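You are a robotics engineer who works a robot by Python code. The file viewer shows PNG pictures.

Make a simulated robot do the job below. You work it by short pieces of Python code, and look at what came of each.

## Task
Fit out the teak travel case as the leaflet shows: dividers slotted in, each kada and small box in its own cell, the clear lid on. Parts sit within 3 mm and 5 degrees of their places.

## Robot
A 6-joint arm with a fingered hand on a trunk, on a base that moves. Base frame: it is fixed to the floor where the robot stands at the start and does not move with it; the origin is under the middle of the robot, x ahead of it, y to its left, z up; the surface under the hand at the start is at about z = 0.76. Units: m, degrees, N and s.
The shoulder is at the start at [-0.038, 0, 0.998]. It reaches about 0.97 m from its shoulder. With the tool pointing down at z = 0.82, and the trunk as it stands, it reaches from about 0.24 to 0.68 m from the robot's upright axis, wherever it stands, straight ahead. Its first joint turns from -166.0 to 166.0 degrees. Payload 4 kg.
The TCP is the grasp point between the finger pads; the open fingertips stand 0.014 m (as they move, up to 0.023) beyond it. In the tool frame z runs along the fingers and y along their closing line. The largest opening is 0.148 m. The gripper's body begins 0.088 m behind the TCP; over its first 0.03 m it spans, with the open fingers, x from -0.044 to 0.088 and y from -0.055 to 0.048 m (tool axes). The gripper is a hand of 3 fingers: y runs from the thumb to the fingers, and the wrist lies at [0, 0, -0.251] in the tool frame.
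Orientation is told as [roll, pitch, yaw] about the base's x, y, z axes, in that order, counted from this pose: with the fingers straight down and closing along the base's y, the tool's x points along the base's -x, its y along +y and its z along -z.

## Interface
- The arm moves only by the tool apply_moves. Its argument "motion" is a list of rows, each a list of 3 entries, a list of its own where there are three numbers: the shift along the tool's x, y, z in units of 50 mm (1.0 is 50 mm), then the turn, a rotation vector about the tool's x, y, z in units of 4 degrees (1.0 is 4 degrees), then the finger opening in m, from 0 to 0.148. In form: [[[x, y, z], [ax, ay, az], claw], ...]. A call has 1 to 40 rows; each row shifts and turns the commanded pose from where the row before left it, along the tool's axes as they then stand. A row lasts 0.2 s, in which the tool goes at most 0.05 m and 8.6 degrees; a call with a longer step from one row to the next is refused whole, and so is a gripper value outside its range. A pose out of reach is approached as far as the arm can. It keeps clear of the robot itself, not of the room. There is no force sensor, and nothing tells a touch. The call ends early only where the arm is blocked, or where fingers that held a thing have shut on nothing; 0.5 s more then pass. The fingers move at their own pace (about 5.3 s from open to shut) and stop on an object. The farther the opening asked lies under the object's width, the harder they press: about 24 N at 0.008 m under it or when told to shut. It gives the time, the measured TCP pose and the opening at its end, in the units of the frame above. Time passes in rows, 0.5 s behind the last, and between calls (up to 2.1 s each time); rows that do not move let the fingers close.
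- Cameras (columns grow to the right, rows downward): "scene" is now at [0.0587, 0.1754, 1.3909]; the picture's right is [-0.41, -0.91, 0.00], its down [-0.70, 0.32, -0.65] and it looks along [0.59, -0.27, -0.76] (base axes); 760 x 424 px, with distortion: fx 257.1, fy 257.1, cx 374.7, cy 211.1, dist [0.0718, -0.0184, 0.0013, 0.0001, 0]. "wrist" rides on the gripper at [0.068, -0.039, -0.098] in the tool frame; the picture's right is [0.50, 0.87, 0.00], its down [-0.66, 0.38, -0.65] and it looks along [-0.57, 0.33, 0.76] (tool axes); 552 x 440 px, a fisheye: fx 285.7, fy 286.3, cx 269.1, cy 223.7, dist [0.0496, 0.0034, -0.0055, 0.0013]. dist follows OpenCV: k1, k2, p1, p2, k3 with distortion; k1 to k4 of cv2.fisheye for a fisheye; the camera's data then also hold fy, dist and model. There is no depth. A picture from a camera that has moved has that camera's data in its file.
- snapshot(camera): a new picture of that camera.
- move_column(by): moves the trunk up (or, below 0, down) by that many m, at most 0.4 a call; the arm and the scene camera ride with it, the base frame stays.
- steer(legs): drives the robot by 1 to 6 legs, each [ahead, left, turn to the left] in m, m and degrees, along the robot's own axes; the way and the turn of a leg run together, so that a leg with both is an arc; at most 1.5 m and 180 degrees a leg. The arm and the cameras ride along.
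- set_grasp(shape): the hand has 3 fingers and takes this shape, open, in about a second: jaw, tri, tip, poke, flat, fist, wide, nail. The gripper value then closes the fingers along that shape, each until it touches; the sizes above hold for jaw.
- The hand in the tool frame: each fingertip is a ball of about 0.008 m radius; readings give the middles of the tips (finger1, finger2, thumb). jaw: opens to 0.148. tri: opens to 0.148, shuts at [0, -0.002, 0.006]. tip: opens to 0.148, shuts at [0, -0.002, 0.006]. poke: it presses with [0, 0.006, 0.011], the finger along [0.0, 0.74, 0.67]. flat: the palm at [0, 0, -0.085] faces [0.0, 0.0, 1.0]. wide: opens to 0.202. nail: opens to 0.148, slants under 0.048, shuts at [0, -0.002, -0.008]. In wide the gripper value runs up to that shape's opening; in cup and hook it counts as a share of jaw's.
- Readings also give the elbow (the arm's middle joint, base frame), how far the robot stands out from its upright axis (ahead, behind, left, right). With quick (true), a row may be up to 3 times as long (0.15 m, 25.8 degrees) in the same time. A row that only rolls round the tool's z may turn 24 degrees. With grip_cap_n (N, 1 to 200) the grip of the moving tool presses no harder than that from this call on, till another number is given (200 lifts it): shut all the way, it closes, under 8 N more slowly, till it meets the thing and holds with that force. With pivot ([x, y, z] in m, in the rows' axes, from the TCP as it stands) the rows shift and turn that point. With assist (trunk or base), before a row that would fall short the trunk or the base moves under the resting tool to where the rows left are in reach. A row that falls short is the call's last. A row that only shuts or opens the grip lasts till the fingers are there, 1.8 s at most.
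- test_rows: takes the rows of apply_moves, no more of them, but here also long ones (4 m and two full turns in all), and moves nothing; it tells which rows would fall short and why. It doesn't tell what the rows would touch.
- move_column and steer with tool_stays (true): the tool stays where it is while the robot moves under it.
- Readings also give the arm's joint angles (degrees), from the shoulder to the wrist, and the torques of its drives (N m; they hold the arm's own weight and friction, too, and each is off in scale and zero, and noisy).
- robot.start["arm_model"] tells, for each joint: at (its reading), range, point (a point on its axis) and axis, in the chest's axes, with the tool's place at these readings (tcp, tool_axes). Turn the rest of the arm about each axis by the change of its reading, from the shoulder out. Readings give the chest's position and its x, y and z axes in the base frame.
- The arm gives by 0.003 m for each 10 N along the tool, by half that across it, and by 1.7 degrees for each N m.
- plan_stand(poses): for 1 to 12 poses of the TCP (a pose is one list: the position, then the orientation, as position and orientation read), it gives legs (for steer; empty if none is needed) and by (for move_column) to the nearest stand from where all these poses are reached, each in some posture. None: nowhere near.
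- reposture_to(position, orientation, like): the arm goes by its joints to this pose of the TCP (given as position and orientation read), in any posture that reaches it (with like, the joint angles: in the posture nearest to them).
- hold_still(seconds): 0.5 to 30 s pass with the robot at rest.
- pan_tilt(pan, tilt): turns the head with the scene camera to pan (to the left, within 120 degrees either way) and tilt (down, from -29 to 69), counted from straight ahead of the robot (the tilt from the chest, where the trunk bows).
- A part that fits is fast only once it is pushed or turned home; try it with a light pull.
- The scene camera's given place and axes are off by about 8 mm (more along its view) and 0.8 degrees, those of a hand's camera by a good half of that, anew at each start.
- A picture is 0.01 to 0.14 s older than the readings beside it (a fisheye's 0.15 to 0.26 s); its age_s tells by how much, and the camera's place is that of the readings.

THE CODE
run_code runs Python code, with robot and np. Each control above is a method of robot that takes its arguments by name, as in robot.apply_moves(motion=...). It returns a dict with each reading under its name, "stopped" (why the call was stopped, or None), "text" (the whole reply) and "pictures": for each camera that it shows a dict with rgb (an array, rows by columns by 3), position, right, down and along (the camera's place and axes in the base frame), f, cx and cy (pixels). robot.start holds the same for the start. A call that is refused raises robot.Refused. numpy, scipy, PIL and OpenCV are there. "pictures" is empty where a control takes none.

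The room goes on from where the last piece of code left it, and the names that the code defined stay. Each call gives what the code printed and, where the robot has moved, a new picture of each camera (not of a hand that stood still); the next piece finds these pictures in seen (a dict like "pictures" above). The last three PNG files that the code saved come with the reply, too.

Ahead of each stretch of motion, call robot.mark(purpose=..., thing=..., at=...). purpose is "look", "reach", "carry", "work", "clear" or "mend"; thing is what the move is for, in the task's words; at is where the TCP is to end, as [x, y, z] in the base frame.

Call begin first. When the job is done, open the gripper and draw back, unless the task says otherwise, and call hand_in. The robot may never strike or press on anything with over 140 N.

Request:
begin()

```text
The code runs in /workdir/runs/start0.
time_s: 0.0
position: [0.4426, -0.1177, 1.0327]
orientation: [0.0, 0.0, 0.0]
finger_gap: 0.1478
shape: jaw
fingertips: [[0.0703, 0.0409, 0.0055], [-0.0715, 0.0411, 0.0056], [0.0001, -0.082, 0.0066]]
joint angles: [15.9, 7.0, 0.0, 88.1, 3.2, 74.0, -106.5]
joint torques: [0.98, -15.41, 0.36, -8.21, 0.13, -0.17, -0.01]
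elbow: [0.1114, -0.0213, 1.3395]
trunk travel left (down, up): [-0.148, 0.169]
robot x, y, heading: [-0.0008, -0.0002, -0.2]
stands out: [0.525, 0.316, 0.356, 0.26]
chest position: [-0.0669, 0.0002, 1.0045]
chest axes: [[0.9804, 0.0, -0.1969], [0.0, 1.0, 0.0], [0.1969, 0.0, 0.9804]]
head pan, tilt: [-24.4, 49.8]
at 0 s; pictures: scene, wrist
```

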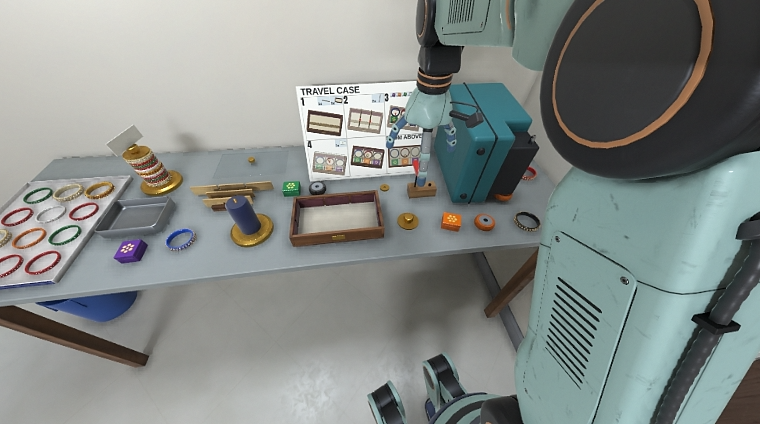

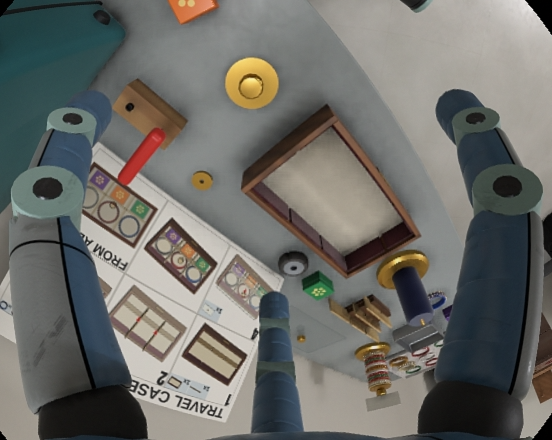

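```python
from PIL import Image
import cv2
print(robot.start.keys())
for k,v in robot.start.items():
    if k!='pictures': print(k,v)
for c,p in robot.start['pictures'].items():
    print(c,{k:v for k,v in p.items() if k!='rgb'})
def crop(p,box,s,name):
    im=Image.fromarray(p['rgb'] if isinstance(p,dict) else p).crop(box)
    im=im.resize((int(im.width*s),int(im.height*s)),Image.LANCZOS); im.save(name)
S0=robot.start['pictures']['scene']; W0=robot.start['pictures']['wrist']
crop(S0,(280,70,560,260),5,'a.png')
crop(S0,(0,110,300,300),5,'b.png')
Image.fromarray(W0['rgb']).rotate(150,resample=Image.BICUBIC,expand=True).resize((1400,1320),Image.LANCZOS).save('c.png')
```

```text
dict_keys(['stopped', 'text', 'time_s', 'position', 'orientation', 'finger_gap', 'shape', 'fingertips', 'joint angles', 'joint torques', 'elbow', 'trunk travel left (down, up)', 'robot x, y, heading', 'stands out', 'chest position', 'chest axes', 'head pan, tilt', 'pictures', 'arm_model'])
stopped None
text time_s: 0.0
position: [0.4426, -0.1177, 1.0327]
orientation: [0.0, 0.0, 0.0]
finger_gap: 0.1478
shape: jaw
fingertips: [[0.0703, 0.0409, 0.0055], [-0.0715, 0.0411, 0.0056], [0.0001, -0.082, 0.0066]]
joint angles: [15.9, 7.0, 0.0, 88.1, 3.2, 74.0, -106.5]
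joint torques: [0.98, -15.41, 0.36, -8.21, 0.13, -0.17, -0.01]
elbow: [0.1114, -0.0213, 1.3395]
trunk travel left (down, up): [-0.148, 0.169]
robot x, y, heading: [-0.0008, -0.0002, -0.2]
stands out: [0.525, 0.316, 0.356, 0.26]
chest position: [-0.0669, 0.0002, 1.0045]
chest axes: [[0.9804, 0.0, -0.1969], [0.0, 1.0, 0.0], [0.1969, 0.0, 0.9804]]
head pan, tilt: [-24.4, 49.8]
time_s 0.0
position [0.4426, -0.1177, 1.0327]
orientation [0.0, 0.0, 0.0]
finger_gap 0.1478
shape jaw
fingertips [[0.0703, 0.0409, 0.0055], [-0.0715, 0.0411, 0.0056], [0.0001, -0.082, 0.0066]]
joint angles [15.9, 7.0, 0.0, 88.1, 3.2, 74.0, -106.5]
joint torques [0.98, -15.41, 0.36, -8.21, 0.13, -0.17, -0.01]
elbow [0.1114, -0.0213, 1.3395]
trunk travel left (down, up) [-0.148, 0.169]
robot x, y, heading [-0.0008, -0.0002, -0.2]
stands out [0.525, 0.316, 0.356, 0.26]
chest position [-0.0669, 0.0002, 1.0045]
chest axes [[0.9804, 0.0, -0.1969], [0.0, 1.0, 0.0], [0.1969, 0.0, 0.9804]]
head pan, tilt [-24.4, 49.8]
arm_model {'at': [15.92, 7.05, 0.0, 88.09, 3.22, 73.95, -106.52], 'range': [[-164.0, 164.0], [-84.0, 118.0], [0.0, 0.0], [2.0, 147.0], [-164.0, 164.0], [-115.0, 115.0], [-172.0, 172.0]], 'point': [[0.03, 0.0, -0.1675], [0.03, 0.0, 0.0], [0.0433, -0.0038, 0.1115], [0.1105, -0.023, 0.3669], [0.2197, -0.0541, 0.3949], [0.4447, -0.1183, 0.3738], [0.4585, -0.1183, 0.3052]], 'axis': [[0.0, 0.0, -1.0], [0.2743, 0.9616, 0.0], [0.0, 0.0, 0.0], [0.2743, 0.9616, 0.0], [0.9578, -0.2732, -0.0896], [0.2787, 0.9587, 0.056], [0.1969, 0.0, -0.9804]], 'slides': [False, False, False, False, False, False, False], 'tcp': [0.4941, -0.1183, 0.128], 'tool_axes': [[-0.9804, -0.0001, -0.1969], [-0.0001, 1.0, 0.0], [0.1969, 0.0, -0.9804]]}
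scene {'position': array([0.0587, 0.1754, 1.3909]), 'right': array([-0.4124, -0.911 ,  0.    ]), 'down': array([-0.6958,  0.315 , -0.6454]), 'along': array([ 0.588 , -0.2661, -0.7638]), 'f': 257.1, 'cx': 374.7, 'cy': 211.1, 'fy': 257.1, 'dist': array([ 0.0718, -0.0184,  0.0013,  0.0001,  0.    ]), 'model': 'radial', 'age_s': 0.025}
wrist {'position': array([ 0.3736, -0.1583,  1.1294]), 'right': array([-5.001e-01,  8.660e-01,  2.000e-04]), 'down': array([0.6547, 0.378 , 0.6545]), 'along': array([ 0.5668,  0.3274, -0.756 ]), 'f': 285.7, 'cx': 269.1, 'cy': 223.7, 'fy': 286.3, 'dist': array([ 0.0496,  0.0034, -0.0055,  0.0013]), 'model': 'fisheye', 'age_s': 0.229}
at 0 s; pictures: a.png, b.png, c.png
```

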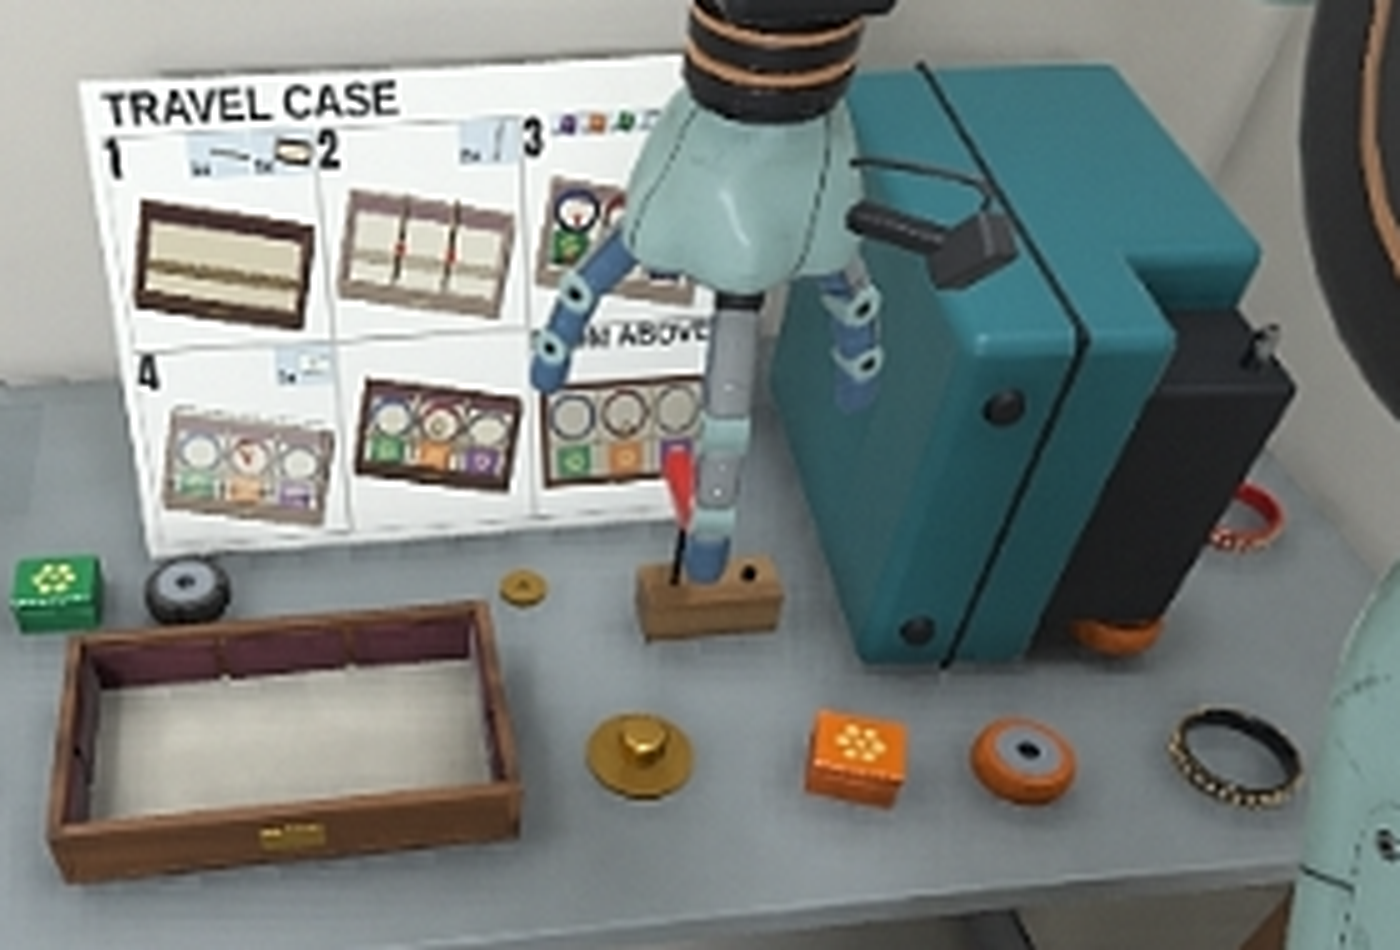

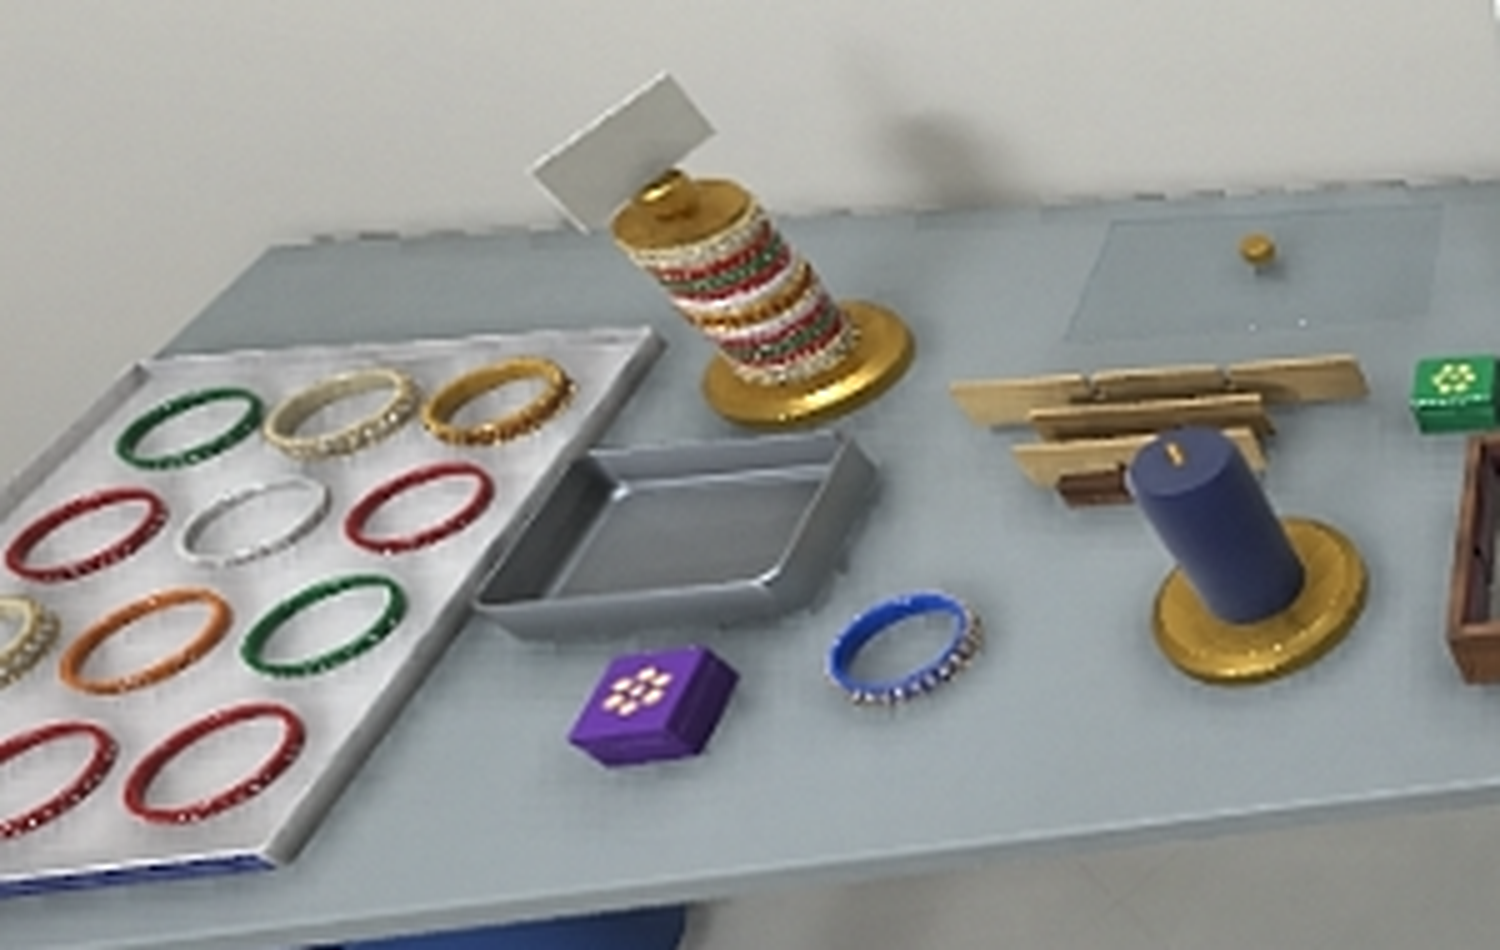

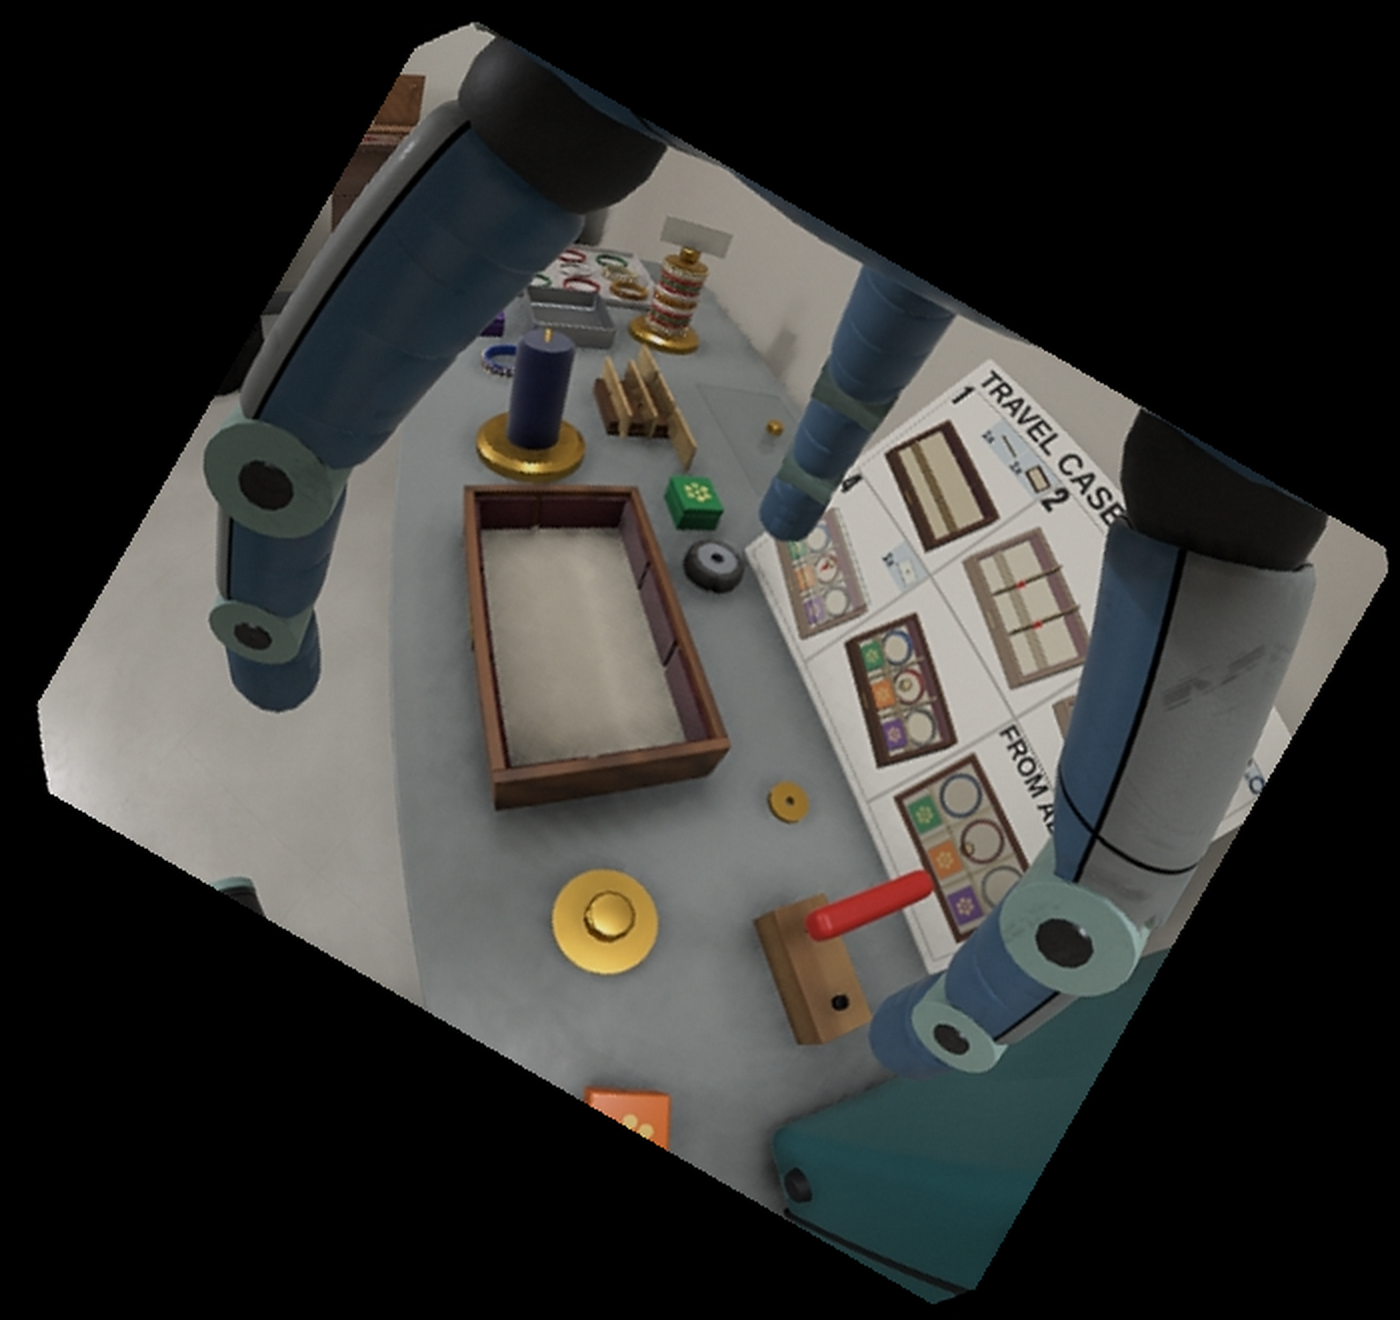

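```python
from scipy.spatial.transform import Rotation as Rot
from scipy.optimize import least_squares
from PIL import ImageDraw
np.set_printoptions(precision=4,suppress=True,linewidth=160)
def camR(p): 
    M=np.array([p['right'],p['down'],p['along']],float)
    U,_,Vt=np.linalg.svd(M); return U@Vt
def proj(p,P):
    P=np.asarray(P,float); sh=P.shape[:-1]; X=(P.reshape(-1,3)-p['position'])@camR(p).T
    d=p['dist']
    if p['model']=='fisheye':
        r=np.hypot(X[:,0],X[:,1])+1e-12; th=np.arctan2(r,X[:,2])
        td=th*(1+d[0]*th**2+d[1]*th**4+d[2]*th**6+d[3]*th**8)
        u=X[:,0]/r*td; v=X[:,1]/r*td
    else:
        x=X[:,0]/X[:,2]; y=X[:,1]/X[:,2]; r2=x*x+y*y
        k=1+d[0]*r2+d[1]*r2**2+d[4]*r2**3
        u=x*k+2*d[2]*x*y+d[3]*(r2+2*x*x); v=y*k+d[2]*(r2+2*y*y)+2*d[3]*x*y
        bad=(X[:,2]<=0)|(r2>4.3); u[bad]=1e3; v[bad]=1e3
    return np.stack([u*p['f']+p['cx'],v*p['fy']+p['cy']],-1).reshape(sh+(2,))
def ray(p,uv):
    uv=np.asarray(uv,float).reshape(-1,2)
    K=np.array([[p['f'],0,p['cx']],[0,p['fy'],p['cy']],[0,0,1]])
    if p['model']=='fisheye':
        x=(uv[:,0]-p['cx'])/p['f']; y=(uv[:,1]-p['cy'])/p['fy']; td=np.hypot(x,y)+1e-12; th=td.copy(); d=p['dist']
        for i in range(30): th=td/(1+d[0]*th**2+d[1]*th**4+d[2]*th**6+d[3]*th**8)
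        X=np.stack([x/td*np.sin(th),y/td*np.sin(th),np.cos(th)],-1)
    else:
        n=cv2.undistortPointsIter(uv.reshape(-1,1,2),K,np.asarray(p['dist'],float),None,None,(3,100,1e-9)).reshape(-1,2)
        X=np.c_[n,np.ones(len(n))]; X/=np.linalg.norm(X,axis=1)[:,None]
    return X@camR(p)
def onz(p,uv,z):
    r=ray(p,uv); t=(z-p['position'][2])/r[:,2]
    return np.squeeze(p['position']+r*t[:,None])
def tri(obs):
    A=np.zeros((3,3)); b=np.zeros(3)
    for p,uv in obs:
        r=ray(p,uv)[0]; M=np.eye(3)-np.outer(r,r); A+=M; b+=M@p['position']
    X=np.linalg.solve(A,b)
    return X,[np.round(proj(p,X)-uv,1) for p,uv in obs]
def ortho(p,x0,x1,y0,y1,z,res,name=None,grid=0.05):
    xs=np.arange(x1,x0,-res); ys=np.arange(y1,y0,-res)
    X,Y=np.meshgrid(xs,ys,indexing='ij'); uv=proj(p,np.stack([X,Y,np.full_like(X,z)],-1)).astype(np.float32)
    im=Image.fromarray(cv2.remap(p['rgb'],uv[...,0],uv[...,1],cv2.INTER_CUBIC))
    if grid:
        d=ImageDraw.Draw(im,'RGBA')
        for x in np.arange(np.ceil(x0/grid)*grid,x1,grid):
            r=(x1-x)/res; d.line([0,r,im.width,r],fill=(255,255,0,70)); d.text((2,r),'%.3f'%x,fill=(255,0,0))
        for y in np.arange(np.ceil(y0/grid)*grid,y1,grid):
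            c=(y1-y)/res; d.line([c,0,c,im.height],fill=(255,255,0,70)); d.text((c+2,2),'%.3f'%y,fill=(255,0,0))
    if name: im.save(name)
    return im
def zoom(p,box,s,name,pts=None,lines=None,tick=10,gain=1.0):
    x0,y0,x1,y1=[int(b) for b in box]
    a=p['rgb']
    if gain!=1: a=(255*(a/255.)**(1/gain)).astype(np.uint8)
    im=Image.fromarray(a).crop((x0,y0,x1,y1)).resize((int((x1-x0)*s),int((y1-y0)*s)),Image.BICUBIC)
    d=ImageDraw.Draw(im,'RGBA'); T=lambda u,v:((u-x0+0.5)*s,(v-y0+0.5)*s)
    if tick:
        for u in range((x0//tick+1)*tick,x1,tick):
            c=T(u,0)[0]; d.line([c,0,c,8],fill=(255,0,0)); d.text((c+2,8),str(u),fill=(255,0,0))
        for v in range((y0//tick+1)*tick,y1,tick):
            c=T(0,v)[1]; d.line([0,c,8,c],fill=(255,0,0)); d.text((10,c-5),str(v),fill=(255,0,0))
    if pts is not None:
        for uv in proj(p,np.array(pts).reshape(-1,3)):
            a,b=T(*uv); d.ellipse([a-2,b-2,a+2,b+2],outline=(0,255,0))
    if lines is not None:
        for L in lines:
            L=np.asarray(L,float); Q=np.concatenate([np.linspace(L[i],L[i+1],12) for i in range(len(L)-1)])
            d.line([T(*uv) for uv in proj(p,Q)],fill=(0,255,0,170))
    im.save(name); return im
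ortho(S0,0.1,0.85,-0.65,0.9,0.76,0.001,'a.png')
ortho(W0,0.1,0.85,-0.65,0.9,0.76,0.001,'b.png')
zoom(S0,(180,140,400,260),7,'c.png')
```

```text
at 0 s; pictures: a.png, b.png, c.png
```

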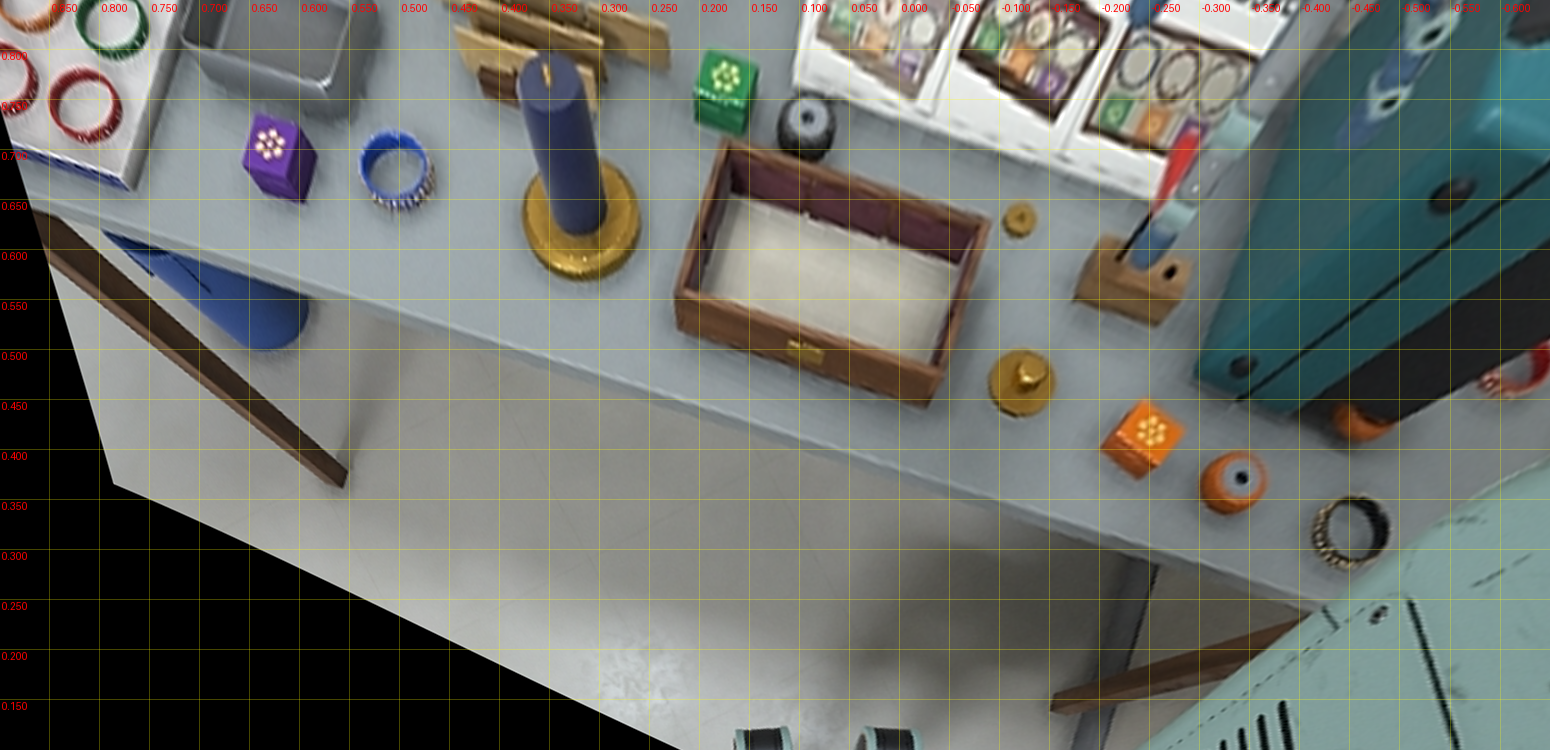

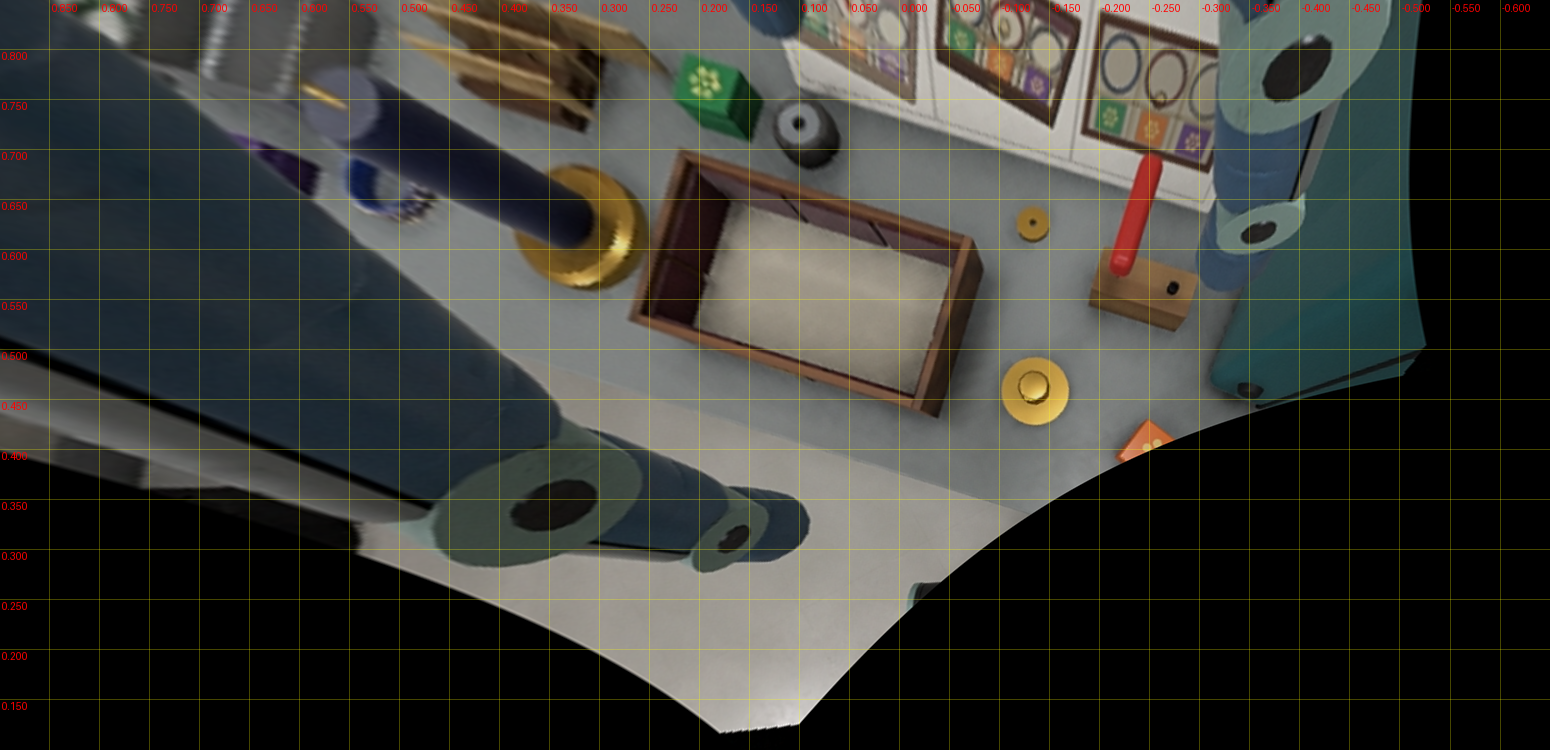

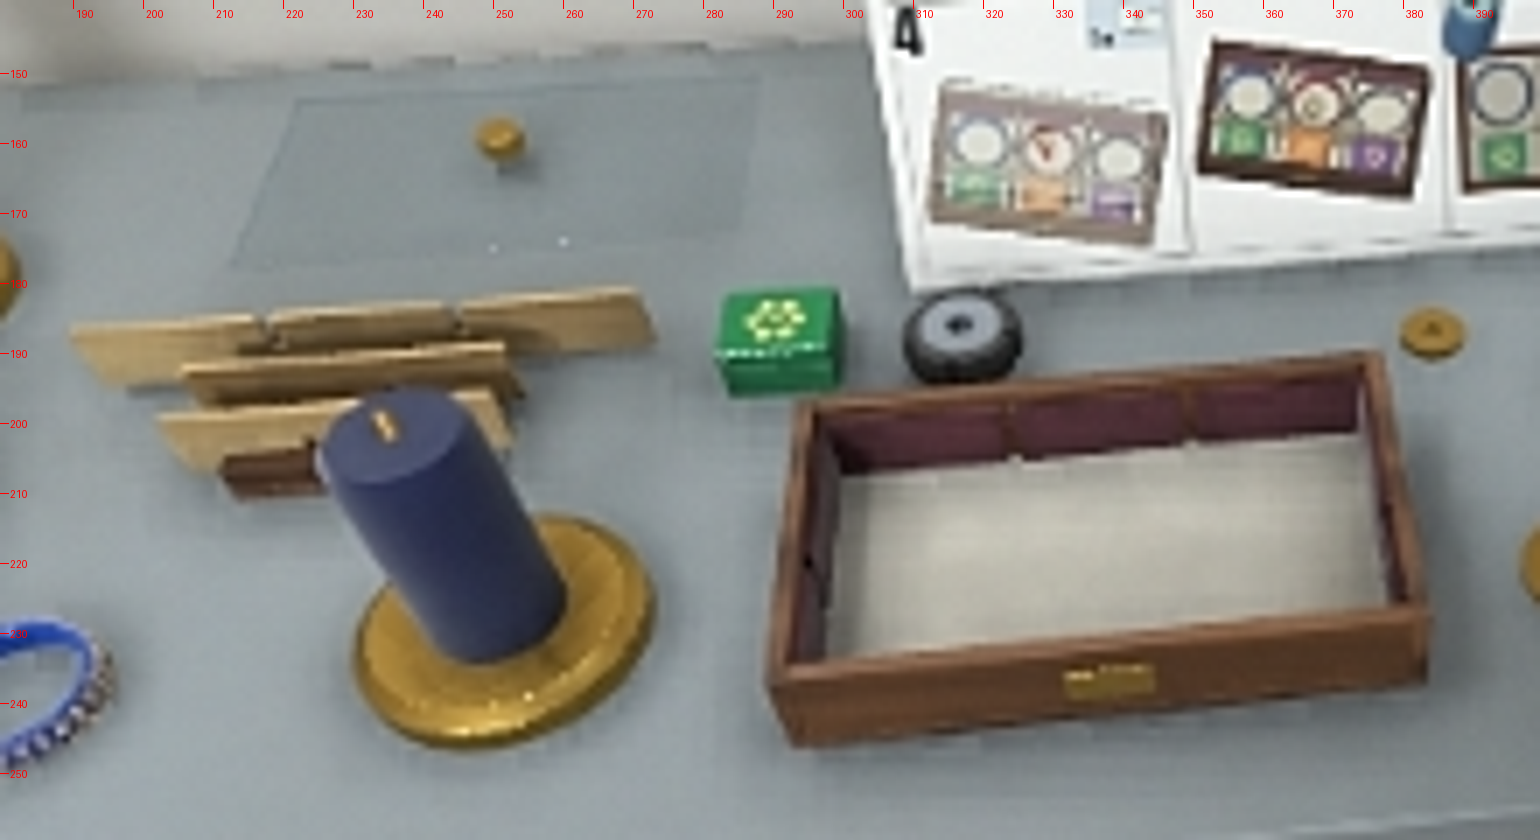

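```python
def pin(p,center_uv,up,fov,size,name,gain=1.0):
    a=ray(p,center_uv)[0] if len(center_uv)==2 else (np.array(center_uv)-p['position'])
    a=a/np.linalg.norm(a); r=np.cross(a,up); r/=np.linalg.norm(r); d=np.cross(a,r)
    w,h=size; f=w/2/np.tan(np.radians(fov/2))
    U,V=np.meshgrid(np.arange(w)-w/2,np.arange(h)-h/2)
    P=p['position']+a+U[...,None]/f*r+V[...,None]/f*d
    uv=proj(p,P).astype(np.float32); im=cv2.remap(p['rgb'],uv[...,0],uv[...,1],cv2.INTER_CUBIC)
    if gain!=1: im=(255*(im/255.)**(1/gain)).astype(np.uint8)
    Image.fromarray(im).save(name)
pin(W0,(130,280),[0,0,1],70,(1400,1000),'a.png',1.2)
zoom(S0,(370,85,430,180),11,'b.png')
zoom(S0,(480,150,560,250),10,'c.png')
```

```text
at 0 s; pictures: a.png, b.png, c.png
```

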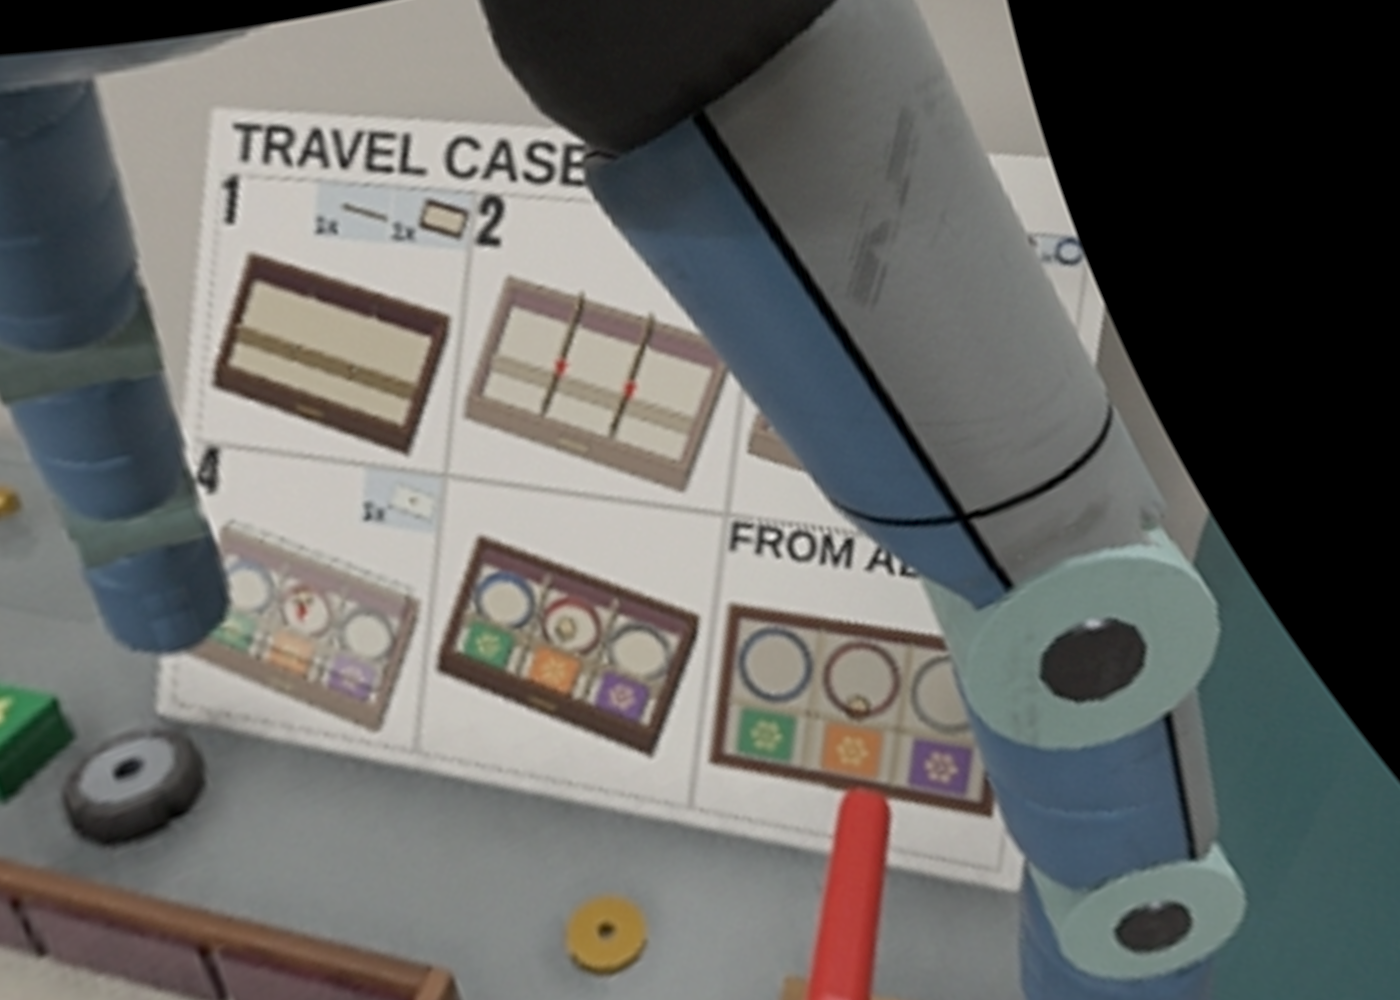

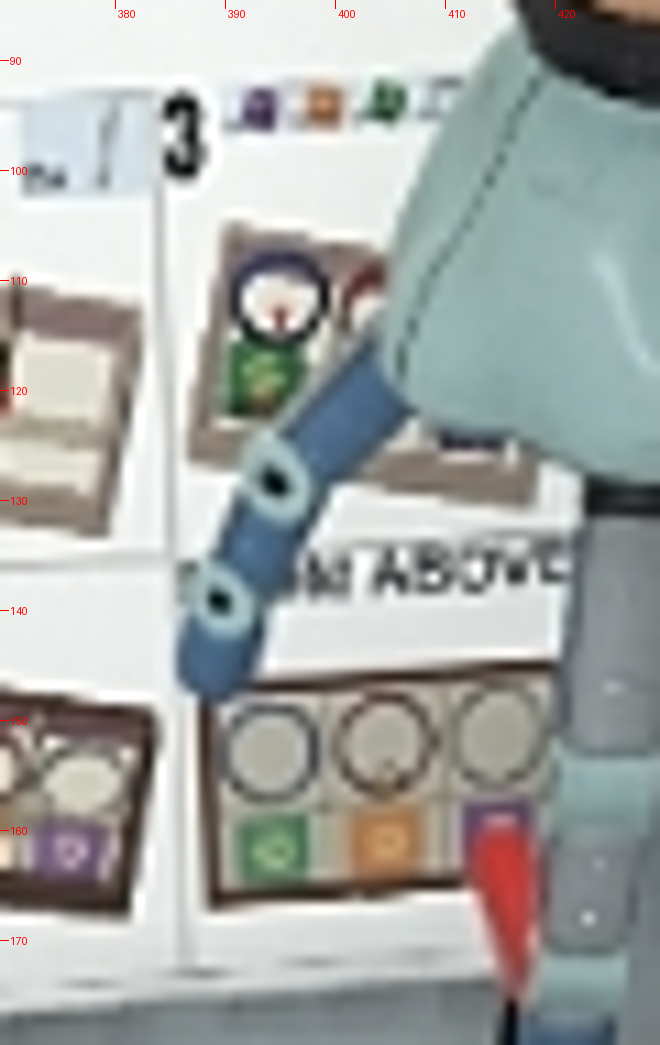

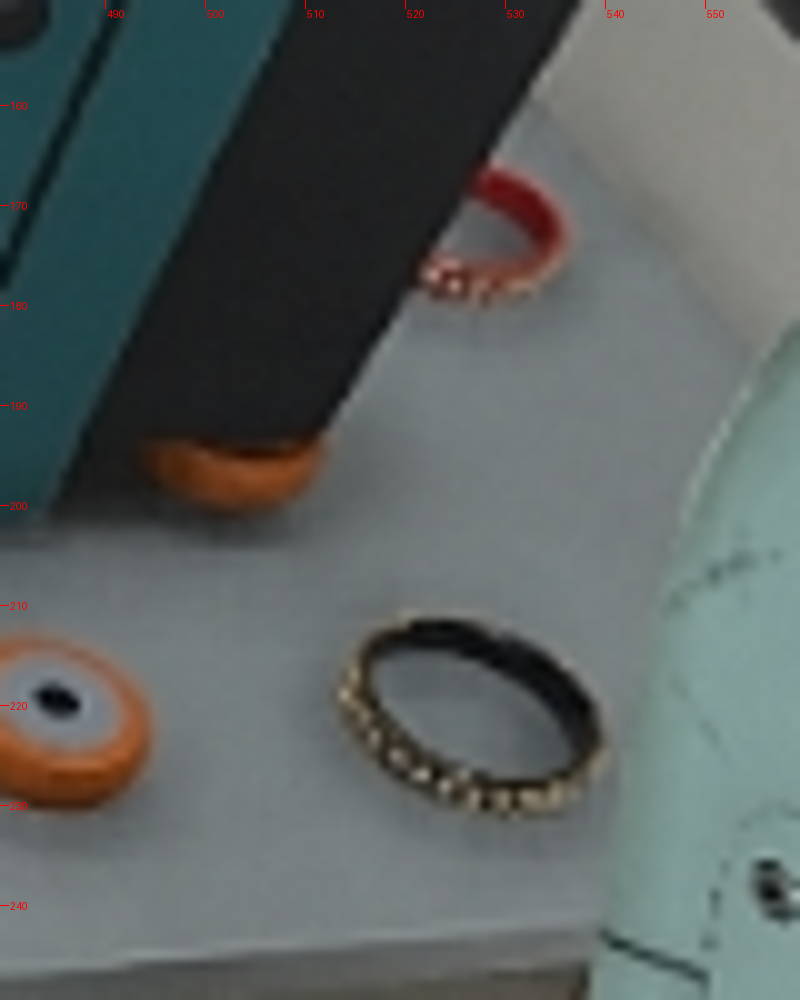

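```python
TH=np.radians(-17.0)
eu=np.array([np.cos(TH),np.sin(TH),0]); ev=np.array([-np.sin(TH),np.cos(TH),0]); ez=np.array([0,0,1.])
def T2B(u,v,z=0): return u*eu+v*ev+z*ez
def B2T(P): P=np.asarray(P); return np.stack([P@eu,P@ev,P@ez],-1)
for n,uv,z in [('wheel1',(385,400),.05),('wheel2',(438,372),.05),('legL',(143,362),0),('legR',(490,313),0),('skirt',(515,340),0.0),('skirt',(475,260),0.0),('edge',(5,303),.76),('edge',(530,243),.76),('redk',(527,173),.77),('blackk',(526.5,221),.767),('bluek',(181,240),.767),('knob',(251,159),.785),('tabR',(545,171),.76),('tabR',(535,161),.76),('back',(250,148),.76),('suit bl',(453,202),.76),('suit br',(486,202),.76),('suitback',(435,150),.76)]:
    P=onz(S0,uv,z); print(n,P,B2T(P))
def Rtool(yaw,roll=0,pitch=0):
    return Rot.from_euler('xyz',[roll,pitch,yaw],degrees=True).as_matrix()@np.diag([-1.,1,-1])
for ps in ([[0.56,0.08,0.79,0,0,73],[0.8,0.36,0.79,0,0,73],[0.9,0.28,0.78,0,0,73]],[[0.9,0.28,0.78,0,0,73]],[[0.48,-0.62,0.77,0,0,0],[0.58,0.08,0.78,0,0,0]]):
    try: print(robot.plan_stand(poses=ps)['text'])
    except Exception as e: print(e)
zoom(W0,(230,90,440,320),6,'a.png')
zoom(S0,(340,220,760,424),3.5,'b.png',tick=20)
```

```text
wheel1 [0.144  0.0902 0.05  ] [0.1114 0.1284 0.05  ]
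wheel2 [ 0.1358 -0.1641  0.05  ] [ 0.1778 -0.1172  0.05  ]
legL [0.7458 1.0262 0.    ] [0.4131 1.1994 0.    ]
legR [ 0.2483 -0.5704  0.    ] [ 0.4042 -0.4729  0.    ]
skirt [ 0.1015 -0.5927  0.    ] [ 0.2703 -0.5372  0.    ]
skirt [ 0.5283 -0.7015  0.    ] [ 0.7103 -0.5164  0.    ]
edge [0.6467 0.8607 0.76  ] [0.3668 1.0122 0.76  ]
edge [ 0.2542 -0.3983  0.76  ] [ 0.3595 -0.3066  0.76  ]
redk [ 0.476  -0.6024  0.77  ] [ 0.6313 -0.437   0.77  ]
blackk [ 0.3152 -0.4427  0.767 ] [ 0.4309 -0.3312  0.767 ]
bluek [0.6675 0.4987 0.767 ] [0.4925 0.6721 0.767 ]
knob [0.9385 0.2727 0.785 ] [0.8177 0.5352 0.785 ]
tabR [ 0.4646 -0.679   0.76  ] [ 0.6428 -0.5135  0.76  ]
tabR [ 0.5213 -0.6908  0.76  ] [ 0.7005 -0.5082  0.76  ]
back [1.047  0.2706 0.76  ] [0.9221 0.5649 0.76  ]
suit bl [ 0.474  -0.2953  0.76  ] [ 0.5396 -0.1438  0.76  ]
suit br [ 0.43   -0.3921  0.76  ] [ 0.5259 -0.2493  0.76  ]
suitback [ 0.7359 -0.3949  0.76  ] [ 0.8192 -0.1625  0.76  ]
legs: [[0.375, 0.3, 0.0]]
by: 0.0
legs: [[0.375, 0.225, 0.0]]
by: 0.0
legs: [[0.15, -0.225, 0.0]]
by: 0.0
at 0 s; pictures: scene, wrist, a.png, b.png
```

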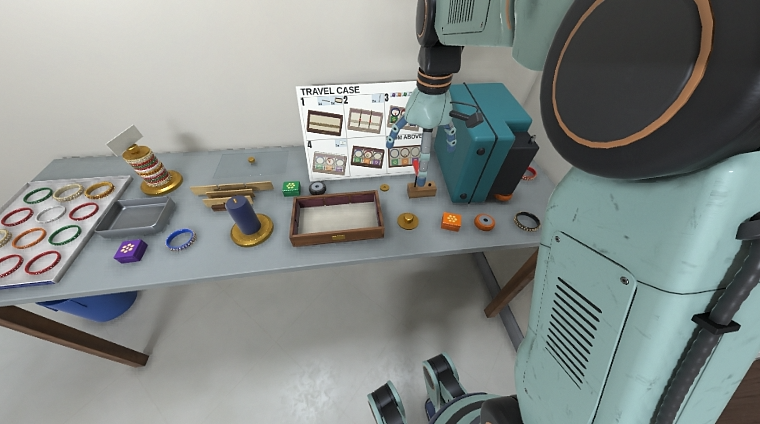

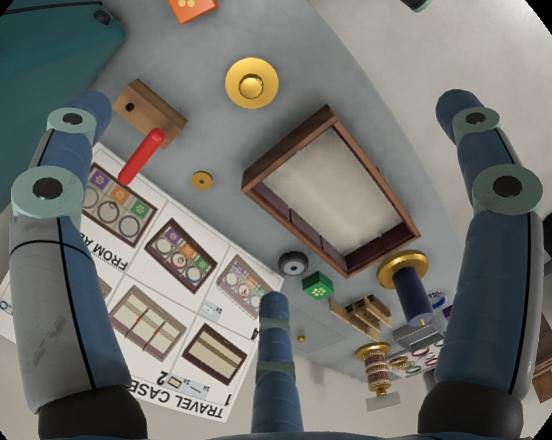

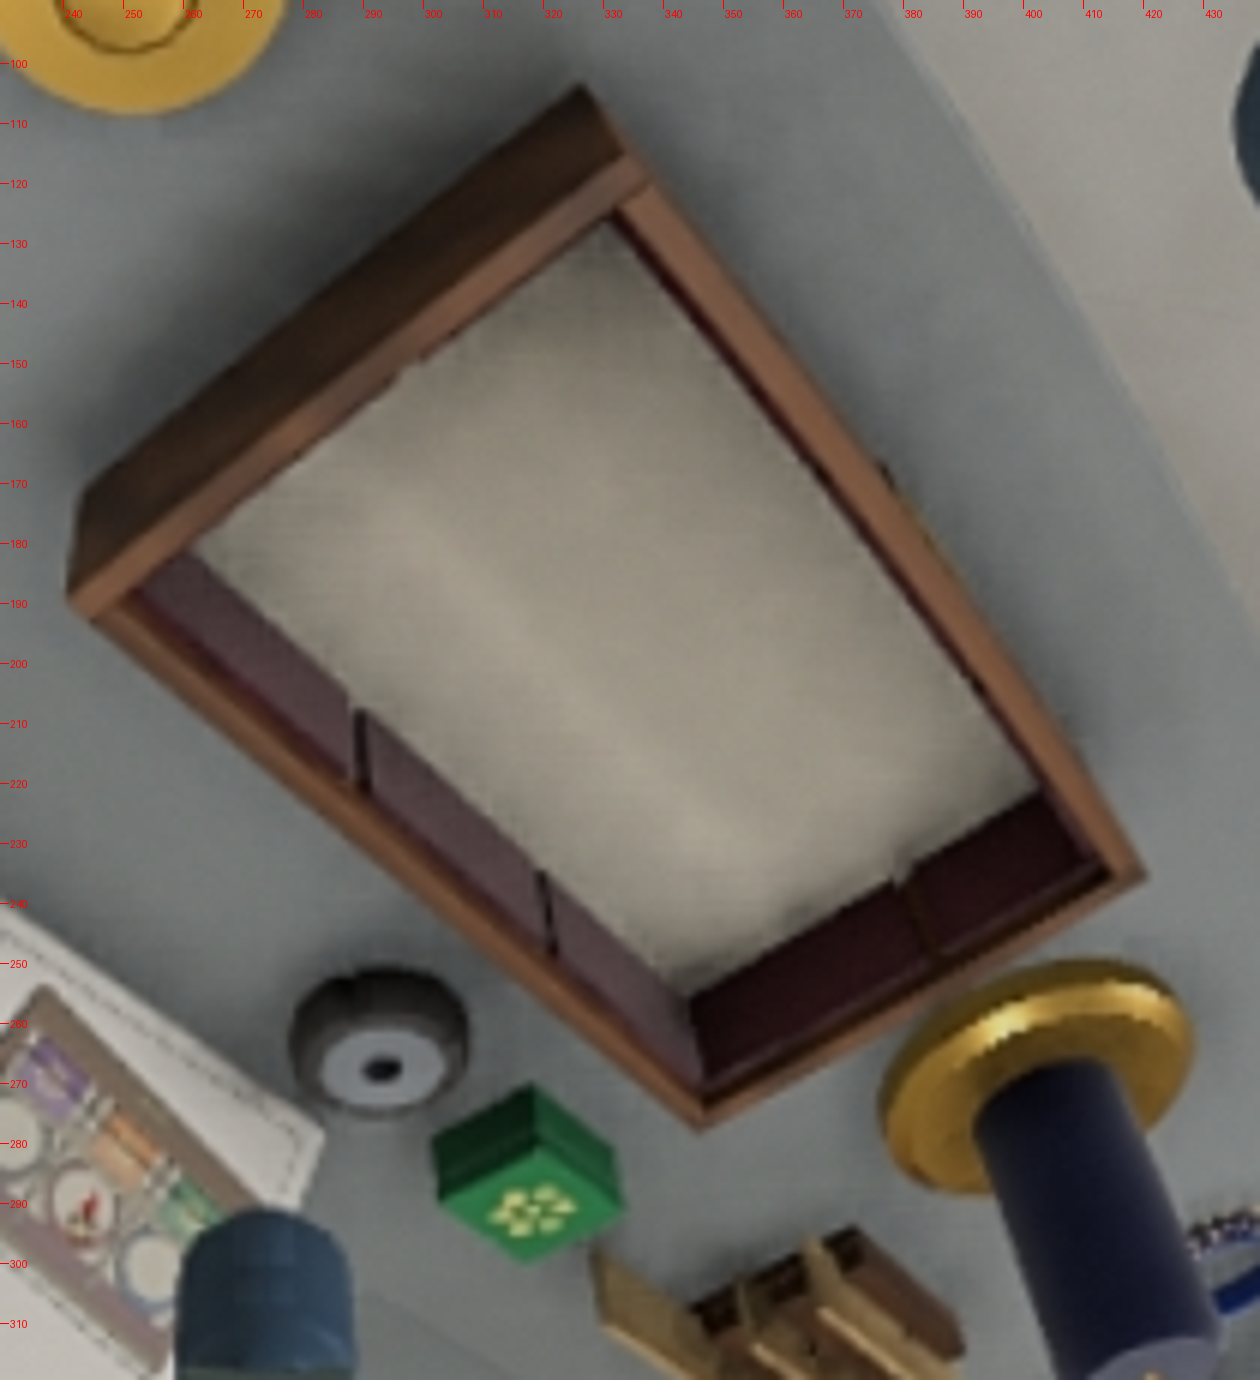

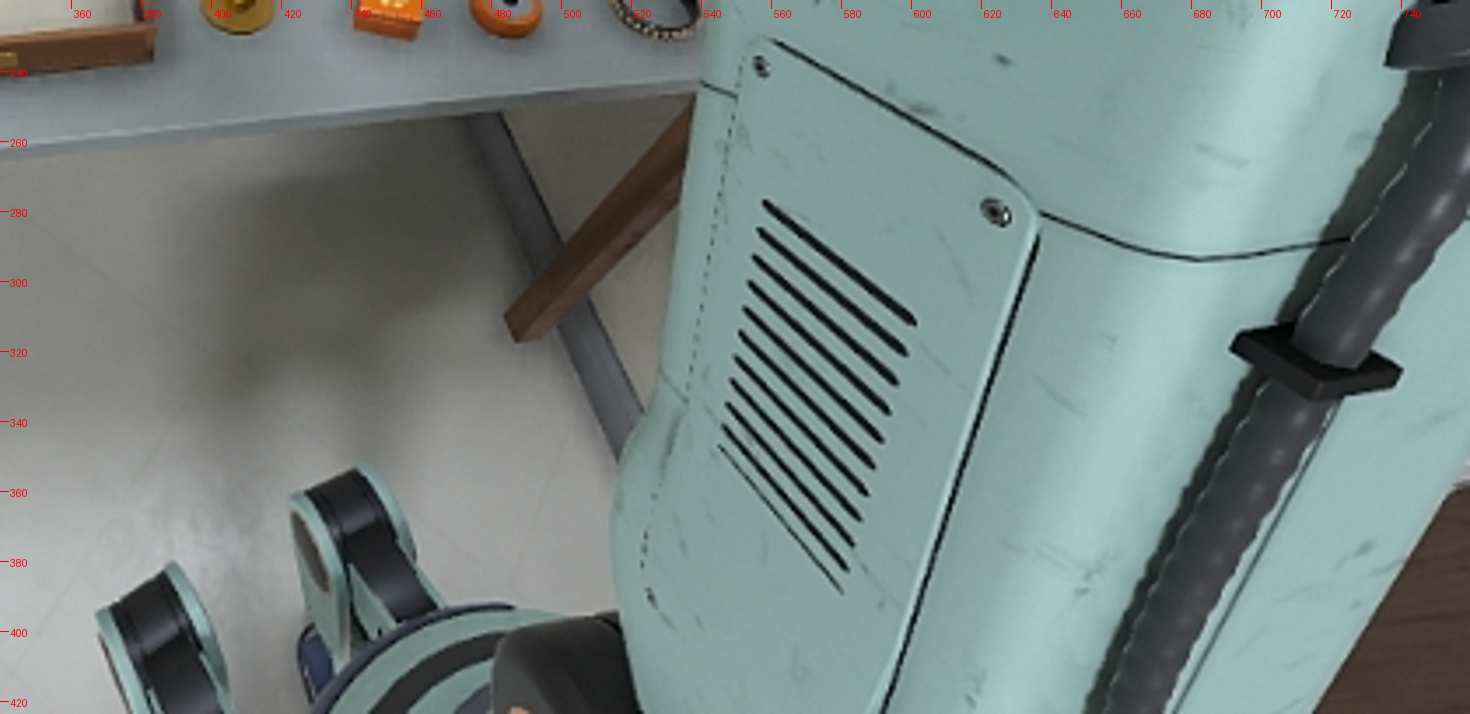

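```python
AM=robot.start['arm_model']
def fk(q,st,pts=False):
    Rm=np.eye(3); t=np.zeros(3); out=[]
    for i in range(7):
        ax=np.array(AM['axis'][i]); pt=np.array(AM['point'][i])
        out.append(Rm@pt+t)
        if np.linalg.norm(ax)<.5: continue
        Ri=Rot.from_rotvec(ax/np.linalg.norm(ax)*np.radians(q[i]-AM['at'][i])).as_matrix()
        t=Rm@(pt-Ri@pt)+t; Rm=Rm@Ri
    C=np.array(st['chest axes']).T; c=np.array(st['chest position'])
    P=C@(Rm@np.array(AM['tcp'])+t)+c; R=C@Rm@np.array(AM['tool_axes']).T
    return (P,R,[C@o+c for o in out]) if pts else (P,R)
def ik(P,R,st,q0=None):
    q0=np.array(st['joint angles'] if q0 is None else q0,float); idx=[0,1,3,4,5,6]
    def f(x):
        q=np.zeros(7); q[idx]=x; p,r=fk(q,st)
        return np.r_[(p-P)*1000,Rot.from_matrix(r@R.T).as_rotvec()*300]
    s=least_squares(f,q0[idx]); q=np.zeros(7); q[idx]=s.x
    return q,np.linalg.norm(s.fun)
def poseof(st):
    o=st['orientation']; return np.array(st['position'],float),Rtool(o[2],o[0],o[1])
print(fk(robot.start['joint angles'],robot.start))
LOG=[robot.start]
def show(r):
    print({k:r[k] for k in r if k not in('text','pictures','arm_model','chest axes','stands out','elbow')})
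def leg_to(st,u,v,head):
    x,y,h=st['robot x, y, heading']; d=T2B(u,v)[:2]-[x,y]; t=np.radians(head-h); a=-(np.radians(h)+t/2)
    l=np.array([[np.cos(a),-np.sin(a)],[np.sin(a),np.cos(a)]])@d/np.sinc(t/2/np.pi)
    return [float(l[0]),float(l[1]),float(head-h)]
leg=leg_to(robot.start,0.16,0.30,-17); print(leg)
robot.mark(purpose='reach',thing='long divider',at=[0.805,0.355,0.795])
r=robot.steer(legs=[leg]); show(r); ST=r
```

```text
(array([ 0.4424, -0.1179,  1.0331]), array([[-1.    , -0.0002, -0.0003],
       [-0.0002,  1.    , -0.0002],
       [ 0.0003, -0.0002, -1.    ]]))
[0.20359814626861902, 0.27470882748741426, -16.8]
{'stopped': None, 'time_s': 3.2, 'position': [0.6236, -0.0154, 1.0328], 'orientation': [0.0, 0.1, -17.6], 'finger_gap': 0.1478, 'shape': 'jaw', 'fingertips': [[0.0703, 0.0409, 0.0055], [-0.0715, 0.0411, 0.0056], [0.0001, -0.082, 0.0066]], 'joint angles': [15.9, 7.0, 0.0, 88.1, 3.2, 74.0, -106.5], 'joint torques': [1.15, -15.71, 0.41, -8.16, 0.11, -0.15, 0.03], 'trunk travel left (down, up)': [-0.148, 0.169], 'robot x, y, heading': [0.2378, 0.2318, -17.8], 'chest position': [0.1731, 0.2522, 1.0049], 'head pan, tilt': [-24.4, 49.8]}
at 3 s; pictures: scene, wrist
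```

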